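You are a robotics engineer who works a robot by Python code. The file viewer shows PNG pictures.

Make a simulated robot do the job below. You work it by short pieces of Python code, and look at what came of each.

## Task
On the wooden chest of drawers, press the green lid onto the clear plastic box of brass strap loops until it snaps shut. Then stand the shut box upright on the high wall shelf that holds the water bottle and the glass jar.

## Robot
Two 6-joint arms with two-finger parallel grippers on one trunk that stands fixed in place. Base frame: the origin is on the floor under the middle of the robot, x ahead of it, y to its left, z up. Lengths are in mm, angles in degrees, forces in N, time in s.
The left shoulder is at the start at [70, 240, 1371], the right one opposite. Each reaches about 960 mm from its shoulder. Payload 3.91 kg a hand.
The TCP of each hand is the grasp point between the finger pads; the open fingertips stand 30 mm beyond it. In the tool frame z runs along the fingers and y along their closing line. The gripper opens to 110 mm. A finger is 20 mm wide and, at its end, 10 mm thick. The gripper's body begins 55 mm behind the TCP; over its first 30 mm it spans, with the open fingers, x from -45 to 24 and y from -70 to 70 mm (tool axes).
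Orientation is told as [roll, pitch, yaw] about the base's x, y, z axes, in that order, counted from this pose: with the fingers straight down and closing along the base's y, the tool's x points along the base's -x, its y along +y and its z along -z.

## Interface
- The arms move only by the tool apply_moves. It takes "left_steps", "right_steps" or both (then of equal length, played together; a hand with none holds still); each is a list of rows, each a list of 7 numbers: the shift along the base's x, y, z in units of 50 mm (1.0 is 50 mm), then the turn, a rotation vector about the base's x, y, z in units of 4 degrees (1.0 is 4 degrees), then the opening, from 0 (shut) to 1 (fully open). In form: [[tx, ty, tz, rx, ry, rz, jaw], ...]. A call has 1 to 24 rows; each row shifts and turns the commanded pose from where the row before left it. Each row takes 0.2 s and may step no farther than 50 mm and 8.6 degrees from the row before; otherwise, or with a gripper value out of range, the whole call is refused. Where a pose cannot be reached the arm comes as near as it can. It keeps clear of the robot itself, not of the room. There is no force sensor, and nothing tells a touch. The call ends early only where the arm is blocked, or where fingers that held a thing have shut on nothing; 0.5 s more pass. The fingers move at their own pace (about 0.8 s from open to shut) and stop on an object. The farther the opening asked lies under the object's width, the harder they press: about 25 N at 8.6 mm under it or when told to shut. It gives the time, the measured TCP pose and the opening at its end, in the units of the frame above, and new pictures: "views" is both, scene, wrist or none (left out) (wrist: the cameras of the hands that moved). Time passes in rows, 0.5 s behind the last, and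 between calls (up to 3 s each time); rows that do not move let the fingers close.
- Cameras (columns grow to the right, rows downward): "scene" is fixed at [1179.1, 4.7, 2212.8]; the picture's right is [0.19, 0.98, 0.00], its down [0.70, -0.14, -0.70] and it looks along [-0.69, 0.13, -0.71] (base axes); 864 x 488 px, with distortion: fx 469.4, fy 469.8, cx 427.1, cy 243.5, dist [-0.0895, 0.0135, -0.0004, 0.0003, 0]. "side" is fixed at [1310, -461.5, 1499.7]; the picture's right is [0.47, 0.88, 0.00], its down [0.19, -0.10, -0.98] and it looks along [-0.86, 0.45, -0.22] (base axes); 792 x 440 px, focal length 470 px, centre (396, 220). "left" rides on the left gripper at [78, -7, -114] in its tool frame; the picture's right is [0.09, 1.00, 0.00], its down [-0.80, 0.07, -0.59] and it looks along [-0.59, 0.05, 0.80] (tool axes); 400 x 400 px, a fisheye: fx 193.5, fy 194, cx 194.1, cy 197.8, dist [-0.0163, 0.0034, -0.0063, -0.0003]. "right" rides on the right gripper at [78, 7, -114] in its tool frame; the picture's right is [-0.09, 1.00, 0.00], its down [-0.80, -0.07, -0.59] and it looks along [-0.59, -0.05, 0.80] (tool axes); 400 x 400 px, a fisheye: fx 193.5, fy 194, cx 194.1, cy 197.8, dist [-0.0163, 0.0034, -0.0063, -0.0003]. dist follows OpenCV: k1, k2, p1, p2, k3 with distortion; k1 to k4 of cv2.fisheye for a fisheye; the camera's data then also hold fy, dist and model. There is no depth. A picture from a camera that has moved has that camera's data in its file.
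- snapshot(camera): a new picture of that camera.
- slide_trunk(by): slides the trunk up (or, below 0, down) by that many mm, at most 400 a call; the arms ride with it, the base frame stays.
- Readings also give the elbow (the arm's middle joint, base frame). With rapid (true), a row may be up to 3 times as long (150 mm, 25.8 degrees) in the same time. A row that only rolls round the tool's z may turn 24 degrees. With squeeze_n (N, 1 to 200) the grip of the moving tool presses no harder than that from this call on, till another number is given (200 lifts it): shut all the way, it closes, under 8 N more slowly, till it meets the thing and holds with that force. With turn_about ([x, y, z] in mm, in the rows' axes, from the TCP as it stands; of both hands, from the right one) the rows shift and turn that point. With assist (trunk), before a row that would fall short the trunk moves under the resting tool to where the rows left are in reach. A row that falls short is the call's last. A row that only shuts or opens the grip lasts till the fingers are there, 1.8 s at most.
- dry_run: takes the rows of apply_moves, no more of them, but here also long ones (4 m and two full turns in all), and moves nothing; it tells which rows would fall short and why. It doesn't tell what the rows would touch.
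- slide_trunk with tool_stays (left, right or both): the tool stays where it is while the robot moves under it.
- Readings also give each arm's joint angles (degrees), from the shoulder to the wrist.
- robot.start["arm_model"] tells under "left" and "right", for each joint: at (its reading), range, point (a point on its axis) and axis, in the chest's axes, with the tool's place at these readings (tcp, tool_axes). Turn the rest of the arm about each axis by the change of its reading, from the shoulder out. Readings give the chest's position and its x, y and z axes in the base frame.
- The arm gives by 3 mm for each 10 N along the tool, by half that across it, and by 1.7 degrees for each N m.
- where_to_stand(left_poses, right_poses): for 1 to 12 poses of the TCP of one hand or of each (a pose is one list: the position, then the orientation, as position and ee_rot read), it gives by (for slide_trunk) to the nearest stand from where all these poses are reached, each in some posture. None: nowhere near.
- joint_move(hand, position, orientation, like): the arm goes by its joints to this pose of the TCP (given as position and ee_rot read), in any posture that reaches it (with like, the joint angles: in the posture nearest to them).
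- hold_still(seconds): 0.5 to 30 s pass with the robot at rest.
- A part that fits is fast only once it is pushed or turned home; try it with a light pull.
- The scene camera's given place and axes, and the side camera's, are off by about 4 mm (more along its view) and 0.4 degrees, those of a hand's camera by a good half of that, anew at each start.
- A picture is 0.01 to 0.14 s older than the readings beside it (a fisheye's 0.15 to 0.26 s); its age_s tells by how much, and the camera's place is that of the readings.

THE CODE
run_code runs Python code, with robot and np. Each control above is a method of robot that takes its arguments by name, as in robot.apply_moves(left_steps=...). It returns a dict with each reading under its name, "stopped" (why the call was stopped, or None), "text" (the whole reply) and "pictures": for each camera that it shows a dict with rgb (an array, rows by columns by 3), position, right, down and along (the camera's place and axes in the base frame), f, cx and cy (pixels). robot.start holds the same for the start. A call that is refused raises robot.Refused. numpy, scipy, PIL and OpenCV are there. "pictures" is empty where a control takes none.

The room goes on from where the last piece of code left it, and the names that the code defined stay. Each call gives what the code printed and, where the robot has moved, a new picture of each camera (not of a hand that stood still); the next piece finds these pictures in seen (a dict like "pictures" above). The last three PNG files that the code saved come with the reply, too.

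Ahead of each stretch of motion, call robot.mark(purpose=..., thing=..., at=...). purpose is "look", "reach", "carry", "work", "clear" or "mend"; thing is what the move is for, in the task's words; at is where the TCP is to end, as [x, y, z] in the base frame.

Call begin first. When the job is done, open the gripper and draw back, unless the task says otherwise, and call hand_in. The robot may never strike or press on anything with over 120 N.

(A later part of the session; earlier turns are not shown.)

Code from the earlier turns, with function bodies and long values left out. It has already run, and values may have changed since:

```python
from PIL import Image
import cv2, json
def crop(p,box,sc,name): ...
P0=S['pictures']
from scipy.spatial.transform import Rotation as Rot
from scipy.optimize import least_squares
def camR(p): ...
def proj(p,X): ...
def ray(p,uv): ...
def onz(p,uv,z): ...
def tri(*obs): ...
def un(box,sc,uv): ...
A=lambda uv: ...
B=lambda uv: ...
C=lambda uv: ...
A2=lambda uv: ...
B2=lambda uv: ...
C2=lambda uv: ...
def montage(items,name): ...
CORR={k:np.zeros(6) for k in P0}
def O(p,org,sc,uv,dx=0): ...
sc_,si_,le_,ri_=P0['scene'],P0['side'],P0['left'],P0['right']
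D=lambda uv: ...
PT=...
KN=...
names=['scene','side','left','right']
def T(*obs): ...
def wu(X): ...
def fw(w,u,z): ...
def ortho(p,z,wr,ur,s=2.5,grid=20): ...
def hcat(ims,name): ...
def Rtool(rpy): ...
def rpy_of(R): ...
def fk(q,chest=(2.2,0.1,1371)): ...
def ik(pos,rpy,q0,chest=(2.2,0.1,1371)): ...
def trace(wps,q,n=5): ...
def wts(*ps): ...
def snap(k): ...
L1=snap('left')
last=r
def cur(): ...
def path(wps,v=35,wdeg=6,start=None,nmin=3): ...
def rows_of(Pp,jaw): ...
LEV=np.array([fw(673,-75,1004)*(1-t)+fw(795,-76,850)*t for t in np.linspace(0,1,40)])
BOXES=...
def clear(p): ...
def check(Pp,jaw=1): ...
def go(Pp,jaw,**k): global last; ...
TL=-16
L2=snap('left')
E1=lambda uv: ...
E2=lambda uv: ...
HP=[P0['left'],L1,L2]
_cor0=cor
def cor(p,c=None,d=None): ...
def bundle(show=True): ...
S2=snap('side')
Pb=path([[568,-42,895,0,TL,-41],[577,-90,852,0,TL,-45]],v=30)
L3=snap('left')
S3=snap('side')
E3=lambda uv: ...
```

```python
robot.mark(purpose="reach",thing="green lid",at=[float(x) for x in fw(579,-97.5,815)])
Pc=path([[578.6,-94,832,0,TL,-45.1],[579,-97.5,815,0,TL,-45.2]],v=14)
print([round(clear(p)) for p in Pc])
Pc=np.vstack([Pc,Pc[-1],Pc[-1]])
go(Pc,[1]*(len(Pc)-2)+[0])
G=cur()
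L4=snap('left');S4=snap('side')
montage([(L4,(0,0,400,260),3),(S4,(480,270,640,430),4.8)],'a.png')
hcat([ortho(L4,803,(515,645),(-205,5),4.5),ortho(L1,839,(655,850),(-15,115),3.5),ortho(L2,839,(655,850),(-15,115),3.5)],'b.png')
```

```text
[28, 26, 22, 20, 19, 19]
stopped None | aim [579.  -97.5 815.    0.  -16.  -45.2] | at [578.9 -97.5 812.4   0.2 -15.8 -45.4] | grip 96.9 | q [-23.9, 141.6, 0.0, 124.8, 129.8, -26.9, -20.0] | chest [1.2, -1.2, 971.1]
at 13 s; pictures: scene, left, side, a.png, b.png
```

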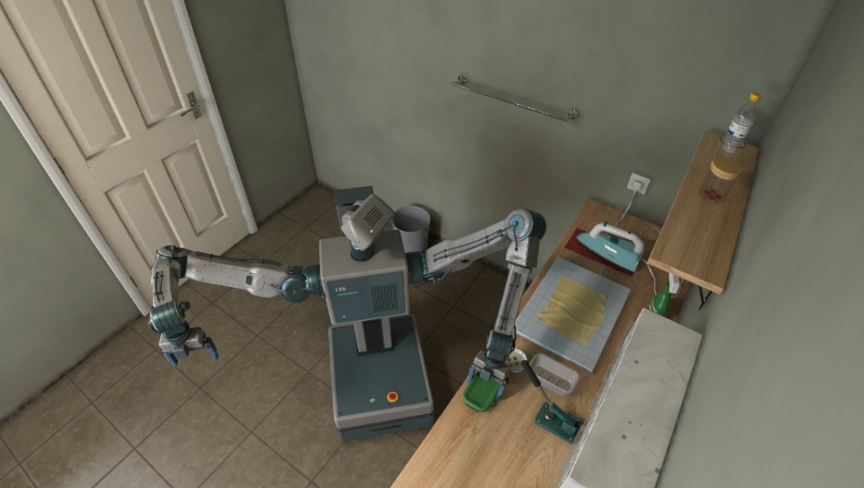

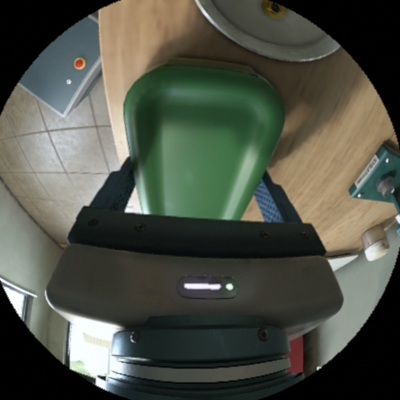

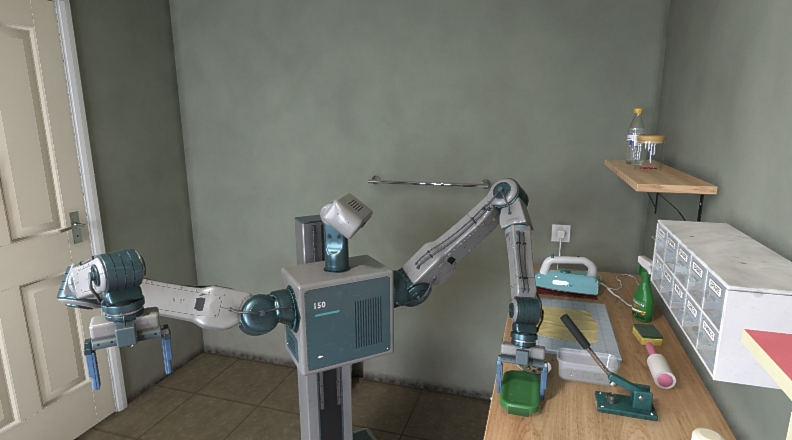

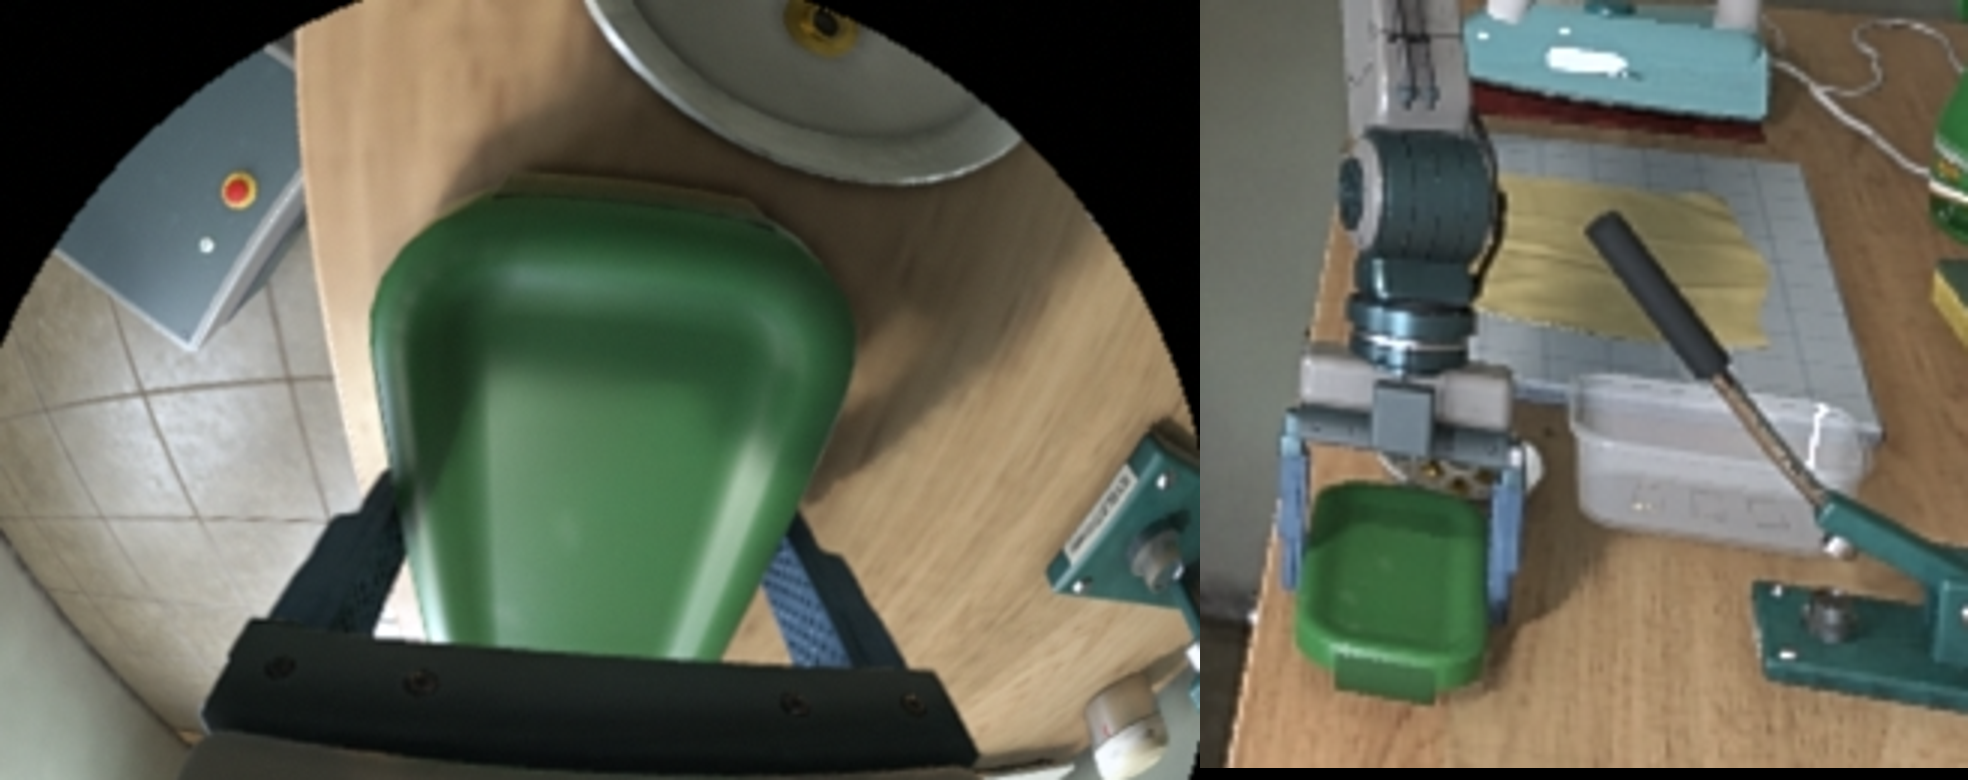

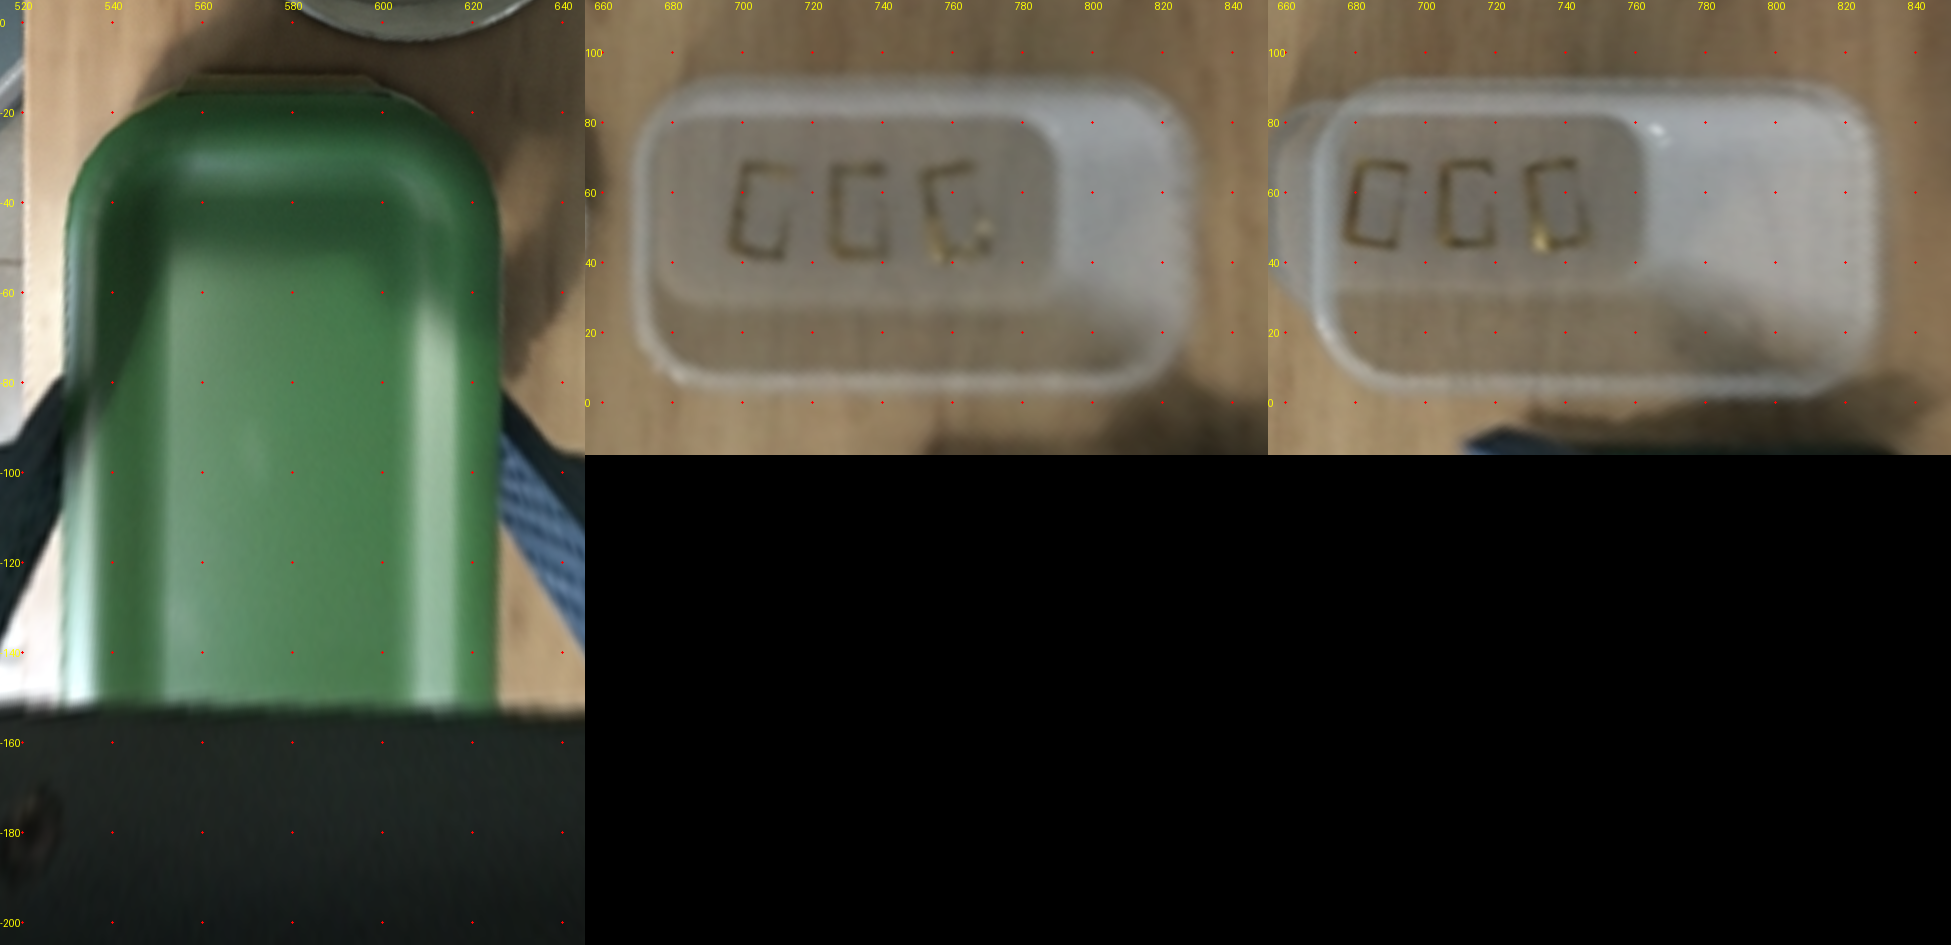

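```python
CMD=np.array([579.2,-97.6,813.9,0.1,-15.85,-45.35])
def clear_lid(p):
    c=(LEV-fw(*p[:3]))@Rot.from_euler('z',p[5],degrees=True).as_matrix()
    return np.linalg.norm(np.maximum(np.maximum(np.array([-83,-50,-35])-c,c-[93,50,-8]),0),axis=1).min()-12
Pd=path([[573,-90,855,0,TL,-45],[574,-42,912,0,TL,-35],[625,12,965,0,TL,-2],[700,40,945,0,TL,32],[738,47,908,0,TL,43],[744.2,47.5,883,0,TL,44.6]],v=32,start=CMD)
check(Pd,0);print([round(clear_lid(p)) for p in Pd],len(Pd))
```

```text
[579.2 -97.6 813.9   0.1 -15.8 -45.4] [-24.5 142.    0.  124.1 131.2 -26.7 -21.1] 0.0 lever 19
[576.6 -96.6 827.1   0.1 -15.9 -45.3] [-22.4 142.    0.  124.5 132.6 -28.4 -21.8] 0.0 lever 21
[573.  -90.1 854.5   0.  -16.  -45. ] [-17.5 140.8   0.  124.9 133.8 -32.9 -22.1] 0.0 lever 32
[573.2 -72.  882.6   0.  -16.  -42.2] [-10.9 136.2   0.  125.5 130.1 -40.2 -16.8] 0.0 lever 20
[573.8 -47.9 906.3   0.  -16.  -36.8] [ -3.2 129.4   0.  126.4 124.1 -49.3  -7.7] 0.0 lever 19
[575.7 -33.1 921.7   0.  -16.  -31.6] [  1.7 125.5   0.  126.6 121.  -55.3  -0.8] 0.0 lever 29
[582.  -21.1 935.6   0.  -16.  -25.9] [  5.4 122.7   0.  126.  118.9 -60.2   5.3] 0.0 lever 41
[591.6 -10.7 947.7   0.  -16.  -19.8] [  8.  120.9   0.  124.8 117.3 -64.2  11. ] 0.0 lever 53
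[603.3  -1.6 957.3   0.  -16.  -13.4] [  9.6 119.8   0.  123.4 115.9 -67.2  16.5] 0.0 lever 61
[615.5   6.3 963.3   0.  -16.   -7.1] [ 10.4 119.1   0.  121.9 114.3 -69.5  21.9] 0.0 lever 63
[627.   13.2 965.    0.  -16.   -0.9] [ 10.6 118.2   0.  120.7 112.4 -71.2  27.4] 0.0 lever 60
[638.2  19.2 964.1   0.  -16.    5.1] [ 10.3 117.5   0.  119.6 110.4 -72.5  32.8] 0.0 lever 52
[650.2  24.5 961.9   0.  -16.   11.1] [  9.4 117.2   0.  118.4 108.6 -73.3  38. ] 0.0 lever 40
[663.   29.3 958.5   0.  -16.   17.1] [  8.1 117.2   0.  117.  107.1 -73.6  43.1] 0.0 lever 27
[677.   33.8 953.9   0.  -16.   23.2] [  6.3 117.5   0.  115.4 105.8 -73.5  47.9] 0.0 lever 23
[692.3  38.  948.1   0.  -16.   29.2] [  4.  118.    0.  113.4 104.7 -73.   52.6] 0.0 lever 30
[711.1  42.4 938.4   0.  -16.   35.5] [  0.8 118.6   0.  111.  103.7 -71.9  57.3] 0.0 lever 36
[733.8  46.5 915.6   0.  -16.   41.9] [ -4.1 118.8   0.  108.2 101.9 -69.6  62.3] 0.0 lever 39
[742.6  47.4 893.2   0.  -16.   44.2] [ -7.1 118.    0.  107.6  99.9 -67.7  65. ] 0.0 lever 39
[744.2  47.5 883.    0.  -16.   44.6] [ -8.2 117.5   0.  107.6  98.9 -66.9  65.9] 0.0 lever 39
every row is in reach
[145, 139, 125, 107, 88, 71, 48, 25, 15, 15, 13, 8, 0, 5, 17, 32, 47, 58, 61, 61] 20
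at 13 s; pictures: scene, side
```

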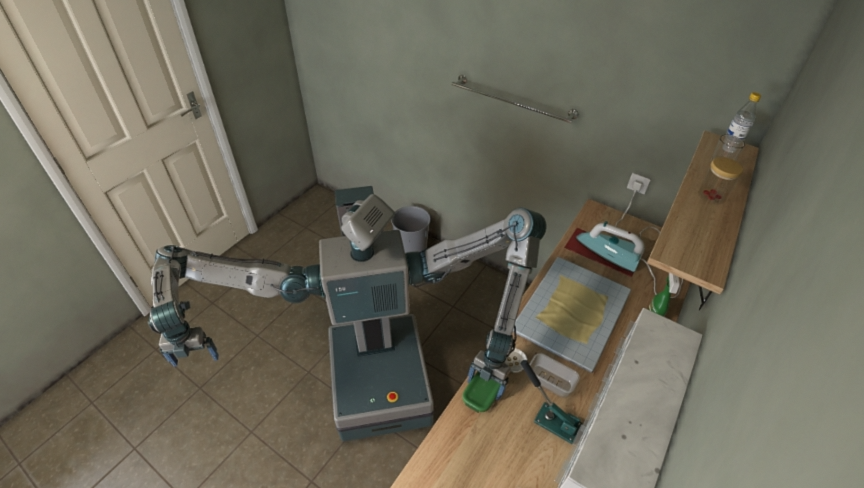

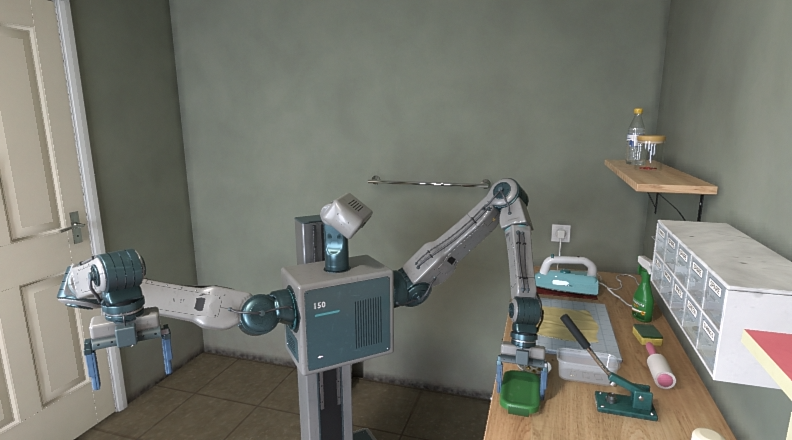

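```python
def score(Pp):
    q=last['left_joint angles'];ch=last['chest position'];Q=[];E=[]
    for p in Pp:
        q,e=ik(fw(*p[:3]),p[3:],q,ch);Q.append(q);E.append(e)
    Q=np.array(Q)
    return dict(n=len(Pp)-1,q2=round(Q[:,1].min()),q6=round(Q[:,5].min()),dq=round(np.abs(np.diff(Q,axis=0)).max()),e=round(max(E),1),hand=round(min(clear(p) for p in Pp[2:])),lid=round(min(clear_lid(p) for p in Pp)))
opts={}
for z in(920,940,960):
  for u in(20,35,50):
    Pp=path([[572,-88,852,0,TL,-45],[570,-35,z-45,0,TL,-35],[620,u,z,0,TL,0],[695,u/2+35,z-8,0,TL,33],[738,49,903,0,TL,43.5],[744.2,47.5,883,0,TL,44.6]],v=32,start=CMD)
    opts[z,u]=Pp;print(z,u,score(Pp))
```

```text
920 20 {'n': 19, 'q2': 103, 'q6': -83, 'dq': 12, 'e': np.float64(0.0), 'hand': 26, 'lid': 23}
920 35 {'n': 19, 'q2': 90, 'q6': -99, 'dq': 17, 'e': np.float64(5.4), 'hand': 26, 'lid': 33}
920 50 {'n': 19, 'q2': 69, 'q6': -115, 'dq': 24, 'e': np.float64(15.6), 'hand': 26, 'lid': 41}
940 20 {'n': 19, 'q2': 109, 'q6': -80, 'dq': 11, 'e': np.float64(0.0), 'hand': 23, 'lid': 16}
940 35 {'n': 19, 'q2': 90, 'q6': -99, 'dq': 11, 'e': np.float64(0.0), 'hand': 23, 'lid': 27}
940 50 {'n': 19, 'q2': 90, 'q6': -102, 'dq': 21, 'e': np.float64(10.0), 'hand': 23, 'lid': 36}
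960 20 {'n': 20, 'q2': 113, 'q6': -77, 'dq': 9, 'e': np.float64(0.0), 'hand': 22, 'lid': 9}
960 35 {'n': 20, 'q2': 105, 'q6': -86, 'dq': 9, 'e': np.float64(0.0), 'hand': 22, 'lid': 20}
960 50 {'n': 20, 'q2': 90, 'q6': -104, 'dq': 13, 'e': np.float64(3.8), 'hand': 22, 'lid': 30}
at 13 s; pictures: none, as the robot has not moved
```

```python
def clear_lid(p):
    Rl=Rtool(p[3:])@Rtool([0,TL,0]).T
    c=(LEV-fw(*p[:3]))@Rl
    return np.linalg.norm(np.maximum(np.maximum(np.array([-83,-50,-35])-c,c-[93,50,-8]),0),axis=1).min()-12
opts={}
for z in(925,940):
  for u in(35,45,55):
   for pm in(-9,-5):
    Pp=path([[572,-88,852,0,TL,-45],[569,-32,z-45,0,TL+2,-36],[622,u,z,0,pm,0],[695,u/2+35,z-8,0,(TL+pm)/2-1,33],[738,49,903,0,TL,43.5],[744.2,47.5,883,0,TL,44.6]],v=32,start=CMD)
    opts[z,u,pm]=Pp;print(z,u,pm,score(Pp))
```

```text
925 35 -9 {'n': 19, 'q2': 107, 'q6': -84, 'dq': 12, 'e': np.float64(0.0), 'hand': 25, 'lid': 34}
925 35 -5 {'n': 20, 'q2': 111, 'q6': -82, 'dq': 12, 'e': np.float64(0.0), 'hand': 26, 'lid': 36}
925 45 -9 {'n': 19, 'q2': 101, 'q6': -91, 'dq': 12, 'e': np.float64(0.0), 'hand': 25, 'lid': 40}
925 45 -5 {'n': 20, 'q2': 108, 'q6': -86, 'dq': 12, 'e': np.float64(0.0), 'hand': 26, 'lid': 41}
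925 55 -9 {'n': 19, 'q2': 90, 'q6': -104, 'dq': 13, 'e': np.float64(3.1), 'hand': 25, 'lid': 45}
925 55 -5 {'n': 20, 'q2': 103, 'q6': -92, 'dq': 12, 'e': np.float64(0.0), 'hand': 26, 'lid': 47}
940 35 -9 {'n': 20, 'q2': 110, 'q6': -83, 'dq': 11, 'e': np.float64(0.0), 'hand': 24, 'lid': 29}
940 35 -5 {'n': 20, 'q2': 113, 'q6': -81, 'dq': 11, 'e': np.float64(0.0), 'hand': 24, 'lid': 32}
940 45 -9 {'n': 20, 'q2': 106, 'q6': -87, 'dq': 11, 'e': np.float64(0.0), 'hand': 24, 'lid': 35}
940 45 -5 {'n': 20, 'q2': 111, 'q6': -84, 'dq': 11, 'e': np.float64(0.0), 'hand': 24, 'lid': 37}
940 55 -9 {'n': 20, 'q2': 96, 'q6': -98, 'dq': 11, 'e': np.float64(0.0), 'hand': 24, 'lid': 41}
940 55 -5 {'n': 20, 'q2': 108, 'q6': -89, 'dq': 11, 'e': np.float64(0.0), 'hand': 24, 'lid': 43}
at 13 s; pictures: none, as the robot has not moved
```

```python
def mv(wps,jaw,v=32,wdeg=6,nmin=3,hold=0,**k):
    global CMD
    Pp=path(wps,v=v,wdeg=wdeg,start=CMD,nmin=nmin)
    for _ in range(hold): Pp=np.vstack([Pp,Pp[-1]])
    go(Pp,jaw,**k);CMD=Pp[-1].copy()
    if last['stopped']: print(last['text'])
robot.mark(purpose="carry",thing="green lid",at=[float(x) for x in fw(744.2,47.5,858)])
mv([[572,-88,852,0,TL,-45],[569,-32,890,0,TL+2,-36],[622,42,935,0,-5.5,0],[695,56,927,0,-11.7,33],[738,49,903,0,TL,43.5],[744.2,47.5,883,0,-15.9,44.6]],0)
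L5=snap('left');S5=snap('side');C5=snap('scene')
montage([(L5,(0,0,400,260),3),(S5,(520,290,640,410),6.4)],'a.png')
crop(C5,(490,310,610,420),8,'b.png')
```

```text
stopped None | aim [744.2  47.5 883.    0.  -15.9  44.6] | at [746.1  46.  882.7   0.2 -16.1  44.6] | grip 96.9 | q [-8.0, 117.5, 0.0, 108.0, 98.6, -67.1, 66.3] | chest [1.0, -0.6, 971.2]
at 17 s; pictures: scene, left, side, a.png, b.png
```

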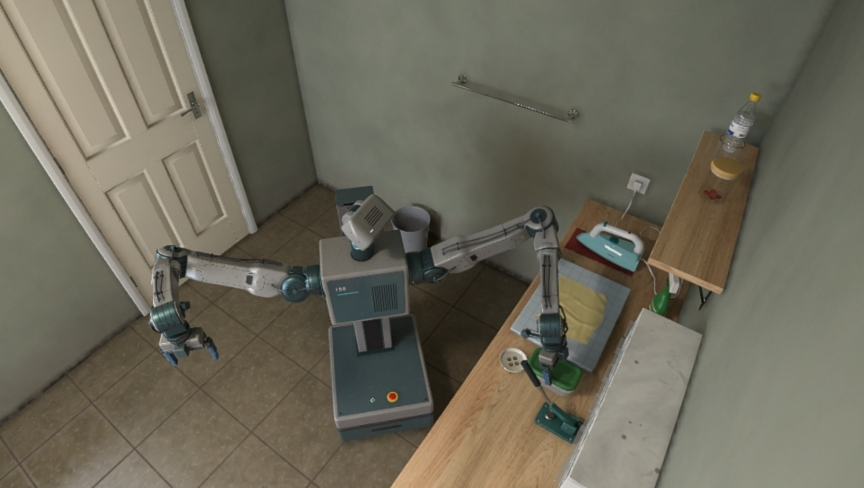

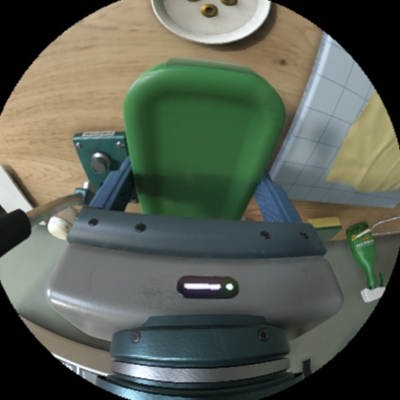

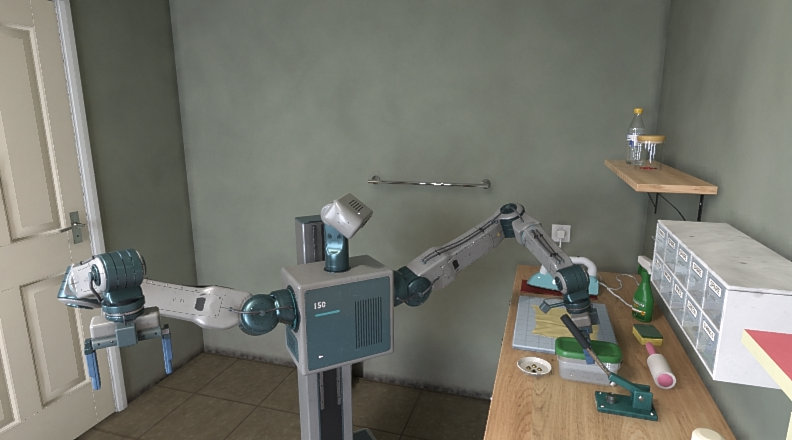

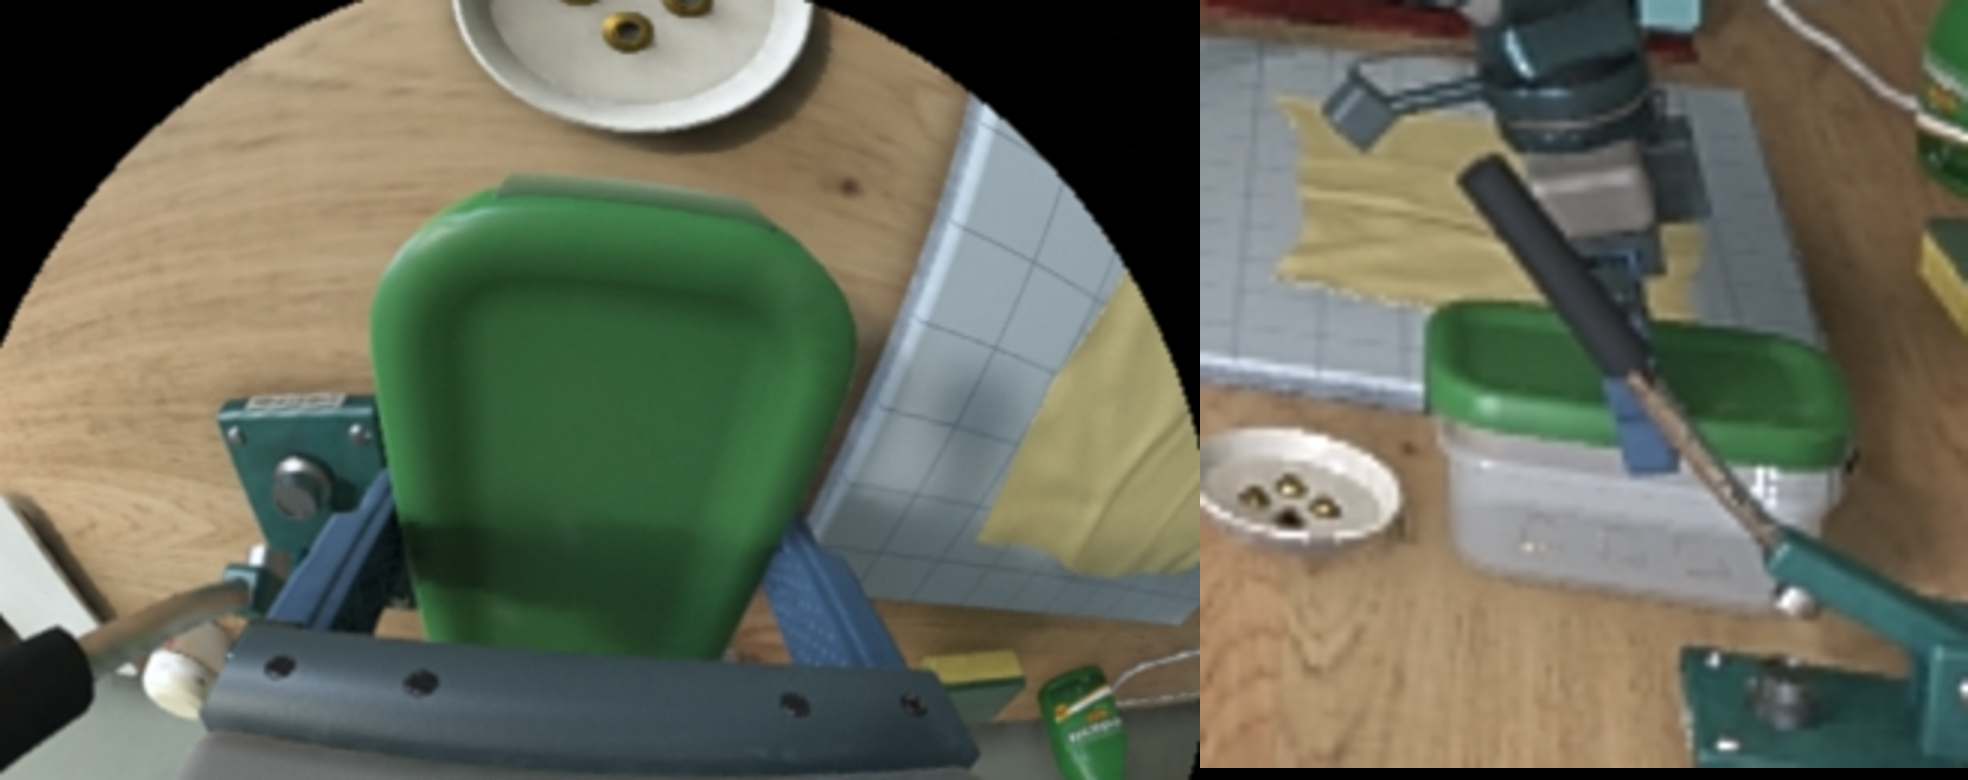

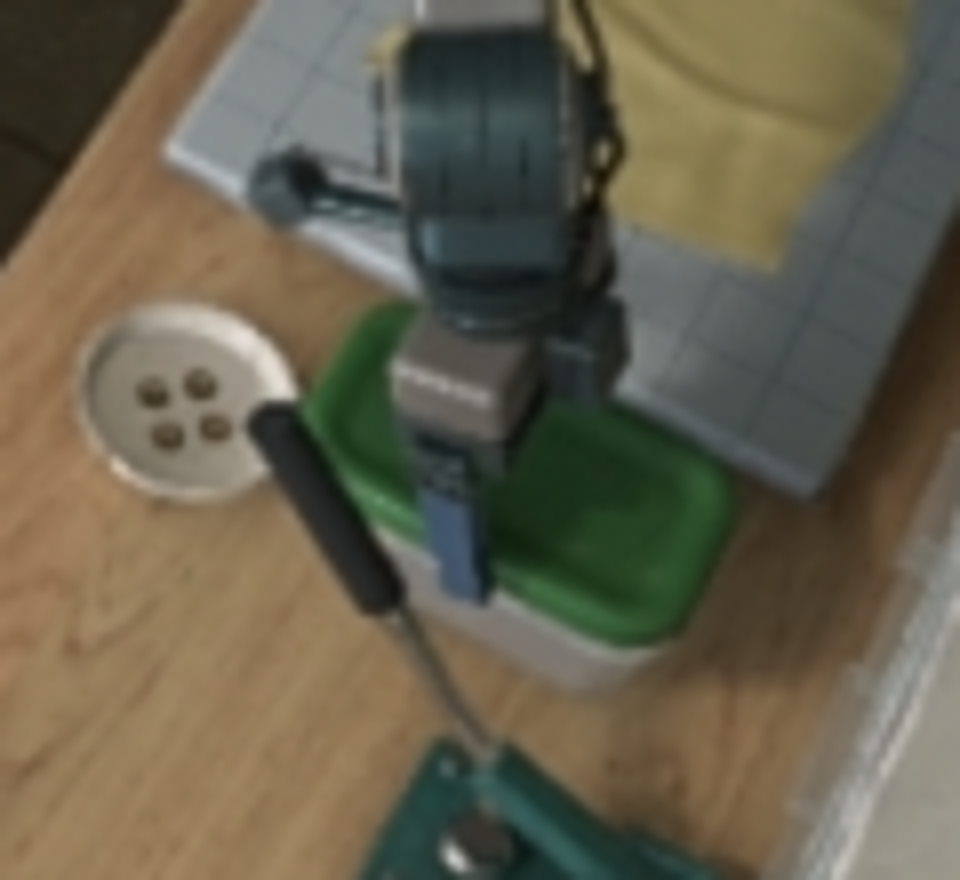

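```python
E4=lambda uv:(L4,un((0,0),3,uv));E5=lambda uv:(L5,un((0,0),3,uv))
for p in(L4,L5): p['d']=np.zeros(6);HP.append(p)
PT['led']+=[E4((206.5,245))];PT['estop']+=[E4((239,190.5))]
PT['s1']+=[E4((1164,480)),E5((360,433))];PT['s2']+=[E4((1084,585)),E5((235,434))]
PT['ey2']+=[E4((824,24))];PT['ey3']+=[E5((628,31))];PT['knot']+=[E5((849,186))]
F5=lambda uv:(C5,un((490,310),8,uv));G5=lambda uv:(S5,un((520,290),6.4,(uv[0]-1200,uv[1])))
for k,uv in zip(('ey0','ey1','ey2','ey3'),((153,393),(201,385),(168,437),(216,428))): PT[k]+=[F5(uv)]
import inspect
SIGD=np.array([.9,.9,.9,.15,.15,.15])
def bundle(show=True):
    keys=list(PT);nh=len(HP);o=24+6*nh
    X0=np.concatenate([tri(*[(cor(p),uv) for p,uv in PT[k]])[0] for k in keys])
    def res(v):
        c={n:v[6*i:6*i+6] for i,n in enumerate(names)};r=[];cache={}
        dd={id(p):v[24+6*i:30+6*i] for i,p in enumerate(HP)}
        def g(p):
            if id(p) not in cache: cache[id(p)]=cor(p,c[p['name']],dd.get(id(p)))
            return cache[id(p)]
        for n in names:
            s=np.array([3,3,5,.3,.3,.3]) if n in('scene','side') else np.array([1.7,1.7,2.5,.17,.17,.17])
            r+=list(c[n]/s)
        for d in dd.values(): r+=list(d/SIGD)
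        for j,k in enumerate(keys):
            X=v[o+3*j:o+3+3*j]
            for p,uv in PT[k]: r+=list((proj(g(p),X)[0]-uv)/0.3)
        for X,(p,uv) in KN: r+=list((proj(g(p),X)[0]-uv)/0.6)
        return np.array(r)
    s=least_squares(res,np.concatenate([CORR[n] for n in names]+[p['d'] for p in HP]+[X0]),loss='soft_l1')
    for i,n in enumerate(names): CORR[n]=s.x[6*i:6*i+6]; print(n,np.round(CORR[n],2).tolist())
    for i,p in enumerate(HP): p['d']=s.x[24+6*i:30+6*i];print('d',np.round(p['d'],2).tolist())
    out={}
    for j,k in enumerate(keys):
        X=s.x[o+3*j:o+3+3*j];out[k]=X
        if show: print(k,wu(X),[np.round(proj(cor(p),X)[0]-uv,1).tolist() for p,uv in PT[k]])
    return out
XX=bundle()
def vcat(ims,name):
    o=Image.new('RGB',(max(i.width for i in ims),sum(i.height for i in ims)));y=0
    for i in ims:o.paste(i,(0,y));y+=i.height
    o.save(name)
R_=((650,850),(-15,110))
hcat([ortho(L1,839,*R_,4.5,10),ortho(L2,839,*R_,4.5,10)],'a.png')
hcat([ortho(L5,872,*R_,4.5,10),ortho(C5,872,*R_,4.5,10)],'b.png')
hcat([ortho(S5,872,*R_,4.5,10),ortho(L3,803,(515,645),(-205,5),3,10),ortho(L4,803,(515,645),(-205,5),3,10)],'c.png')
```

```text
scene [1.07, -2.76, -1.59, -0.19, 0.01, 0.3]
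side [0.24, -0.98, -0.35, -0.05, 0.13, -0.37]
left [-1.29, 0.54, -0.25, 0.04, 0.07, 0.09]
right [0.02, -0.62, -1.35, -0.13, -0.17, 0.01]
d [0.31, 0.52, -0.34, 0.0, -0.01, -0.09]
d [0.56, 1.29, -0.34, -0.0, -0.17, 0.02]
d [-0.17, -0.52, 0.9, 0.03, 0.02, 0.01]
d [-0.38, -1.94, 0.66, -0.02, 0.05, 0.1]
d [0.09, 0.03, -0.1, 0.03, 0.09, 0.03]
d [-0.92, 0.2, -0.54, -0.02, 0.03, 0.0]
knot [662.1 122.3 778.6] [[0.0, -0.0], [-0.1, 0.1], [0.2, 0.0], [-0.1, 0.2], [-0.2, 0.0], [0.1, 0.1]]
mat1 [856.3 157.3 791.7] [[-0.0, -0.1], [-0.2, -0.0], [0.1, 0.2], [0.2, 0.3], [-0.4, -0.1]]
mat2 [542.4 157.4 790.1] [[0.1, 0.1], [0.4, 0.1], [-0.3, -0.6], [0.1, -0.0]]
lever [ 672.8  -75.  1004.3] [[0.0, -0.2], [0.1, -0.0], [-0.1, 0.2], [-0.7, -0.3]]
s1 [776.5 -46.3 791.2] [[0.1, 0.2], [0.0, -0.0], [0.3, 0.1], [0.3, -0.5], [-0.0, 0.0], [0.1, -0.1], [-0.6, -0.1]]
s2 [ 776.1 -106.1  791.4] [[0.1, -0.4], [0.0, -0.1], [0.7, 0.3], [0.1, 0.1], [-0.2, 0.0], [-0.9, 0.1], [0.3, 0.1]]
s3 [ 886.4 -106.6  792. ] [[0.0, -0.1], [-0.0, 0.1], [0.0, 0.2]]
dish [609.4  46.  791.7] [[-0.1, 0.2], [0.0, -0.1], [-0.0, -0.0], [-0.5, -0.2], [-0.3, -0.4], [0.4, 0.1]]
sh1 [ 859.9  217.4 1308.1] [[-0.1, -0.1], [0.3, -0.0], [-0.0, -0.1]]
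sh2 [1056.1  215.1 1308.1] [[0.3, -0.0], [-0.4, 0.1], [-0.1, 0.1]]
sh3 [ 860.   216.4 1286.7] [[-0.6, 0.0], [0.3, -0.0], [0.1, -0.0]]
sh4 [ 859.7 1015.6 1305.7] [[-0.1, -0.1], [0.2, 0.1]]
cap [ 960.2  935.7 1515.8] [[0.2, 0.1], [-0.3, -0.1]]
jar [ 954.3  595.4 1427.6] [[0.1, 0.1], [-0.1, -0.0]]
led [  99.7 -165.2  261.2] [[0.1, 0.2], [-0.1, -0.1], [0.1, -0.2], [-0.3, 0.0], [0.2, -0.1], [0.0, -0.1], [-0.1, 0.1]]
estop [ 162.8 -101.5  259.5] [[0.1, -0.1], [-0.2, -0.1], [-0.0, -0.1], [-0.0, 0.1], [0.1, 0.1], [-0.0, -0.1], [0.1, 0.0]]
bs [293.6 -25.  257.3] [[0.0, 0.2], [0.1, -0.1], [0.1, 0.0], [0.1, -0.3], [-0.1, 0.3]]
bs2 [  24.  -295.1  260.2] [[0.0, -0.0], [-0.1, 0.1]]
cab1 [ 899.8  111.4 1226.9] [[-0.1, -0.1], [0.2, 0.1]]
ey0 [594.2  44.6 784.5] [[0.1, -0.1], [-0.0, 0.1], [-0.0, 0.0]]
ey1 [609.3  60.  784.4] [[0.0, 0.1], [0.0, -0.0], [-0.2, -0.1]]
ey2 [609.4  29.7 783.3] [[0.0, 0.2], [0.1, -0.0], [-0.2, 0.1], [0.1, -0.0], [-0.1, -0.1]]
ey3 [624.4  44.7 783.2] [[0.2, 0.2], [-0.1, 0.0], [0.0, -0.2], [-0.1, -0.0], [-0.2, 0.0]]
loop [751.   48.4 782.5] [[-0.5, 0.2], [0.2, -0.2]]
spot [572.4 -95.9 801.7] [[0.0, -0.0], [-0.4, -0.0], [-0.6, 0.0], [0.3, -0.1]]
at 17 s; pictures: a.png, b.png, c.png
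```

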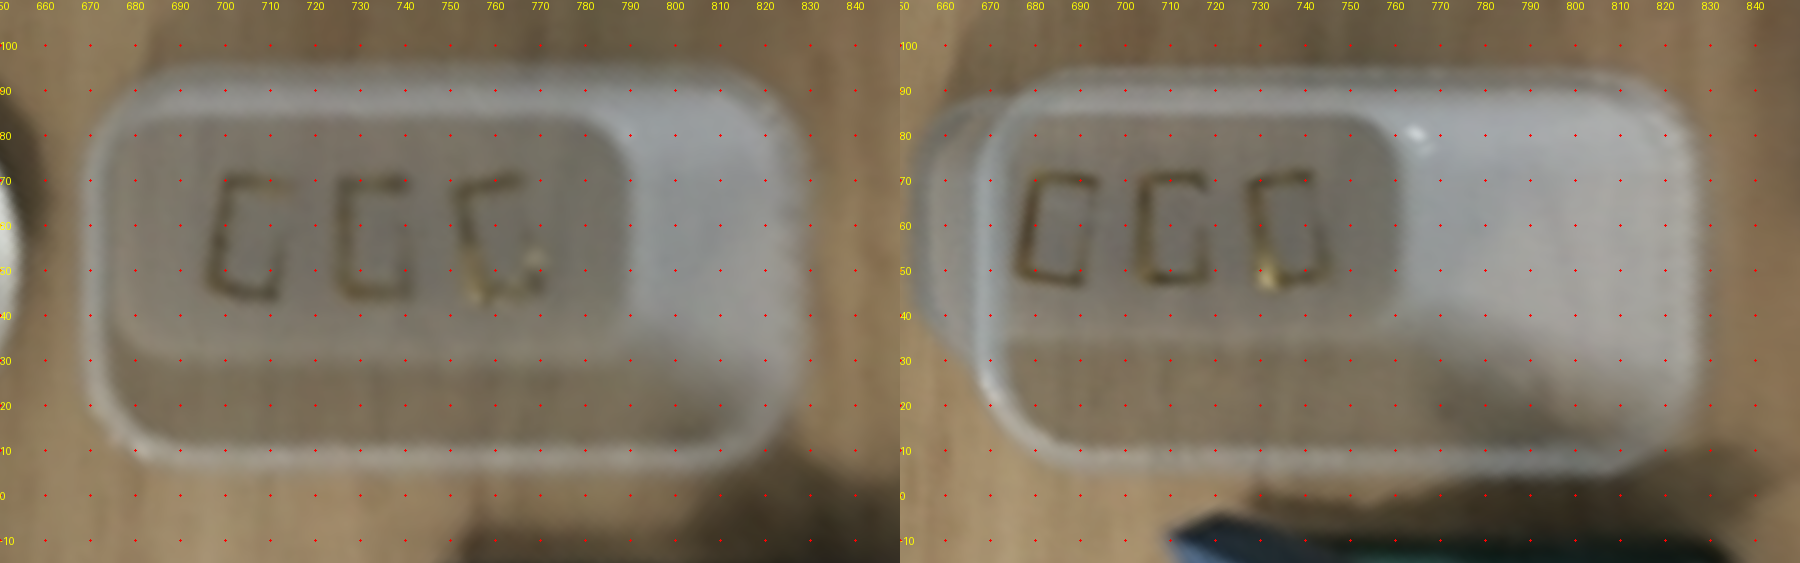

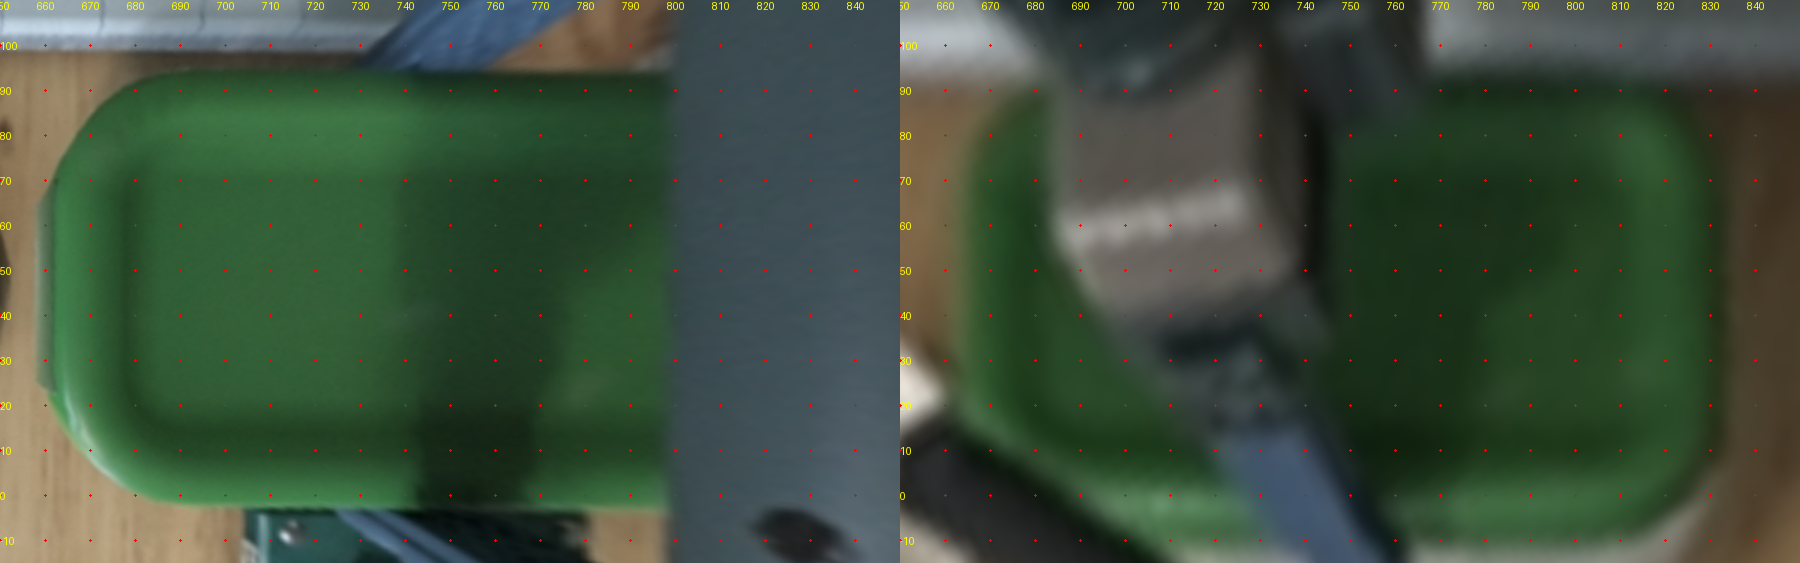

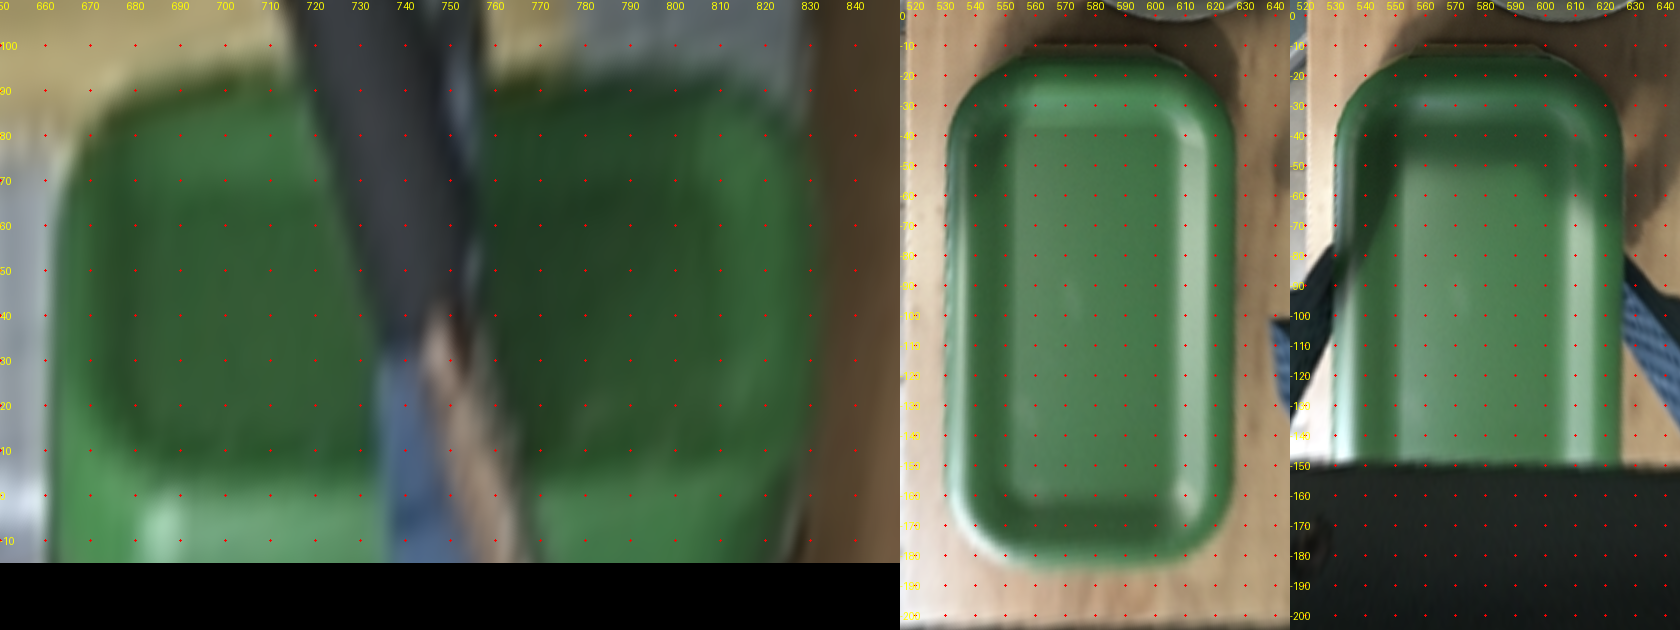

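```python
robot.mark(purpose="carry",thing="green lid",at=[float(x) for x in fw(746.3,51.2,852)])
mv([[746.2,51.1,873,0,-15.9,44.6],[746.3,51.2,852,0,-15.9,44.6]],0,v=7)
L6=snap('left');S6=snap('side');C6=snap('scene')
montage([(L6,(0,0,400,260),3),(S6,(520,290,640,410),6.4)],'a.png')
crop(C6,(490,310,610,420),8,'b.png')
from scipy.ndimage import map_coordinates,gaussian_filter
def hp(p):
    g=np.log(p['rgb'].astype(float).mean(2)+10);return gaussian_filter(g,1.0)-gaussian_filter(g,5)
def mkref(p):
    q=cor(p);m=np.zeros((400,400),np.uint8);X=[];UV=[]
    polys=[([(20,110),(60,55),(135,15),(150,45),(112,85),(112,122),(65,122),(65,185),(15,160)],778.3),([(240,50),(285,25),(312,40),(292,90),(275,62)],778.3),([(335,55),(368,85),(318,180),(330,195),(285,185)],791),([(185,5),(240,5),(235,25),(195,25)],782),([(76,140),(120,140),(120,149),(78,150)],790)]
    for poly,z in polys:
        m[:]=0;cv2.fillPoly(m,[np.array(poly)],1);vs,us=np.nonzero(m)
        for u,v in list(zip(us,vs))[::3]: X.append(onz(q,(u,v),z));UV.append((u,v))
    UV=np.array(UV);return np.array(X),hp(p)[UV[:,1],UV[:,0]]
REF=mkref(L5)
tcp5=fw(744.2,47.5,883);q5=cor(L5);tc=camR(q5)@(tcp5-q5['position']);Rc=camR(q5)@Rtool([0,-15.9,44.6])
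def vpose(p):
    h=hp(p)
    def r(d):
        uv=proj(cor(p,None,d),REF[0]);return (map_coordinates(h,[uv[:,1],uv[:,0]],order=1,mode='nearest')-REF[1])/0.02
    s=least_squares(r,np.zeros(6)+1e-3,loss='cauchy',diff_step=None,x_scale=[1,1,1,.2,.2,.2]);p['d']=s.x;q=cor(p)
    return np.r_[wu(q['position']+camR(q).T@tc),rpy_of(camR(q).T@Rc)],round(s.cost/len(REF[1]),3)
print(vpose(L6))
```

```text
stopped None | aim [746.3  51.2 852.    0.  -15.9  44.6] | at [748.2  52.  860.9  -0.8 -16.4  45.1] | grip 97.1 | q [-8.3, 113.4, 0.0, 108.3, 94.6, -67.1, 67.3] | chest [-0.4, -1.0, 971.9]
(array([746.4,  52. , 861.4,  -1. , -16.1,  45.1]), np.float64(0.165))
at 19 s; pictures: scene, left, side, a.png, b.png
```

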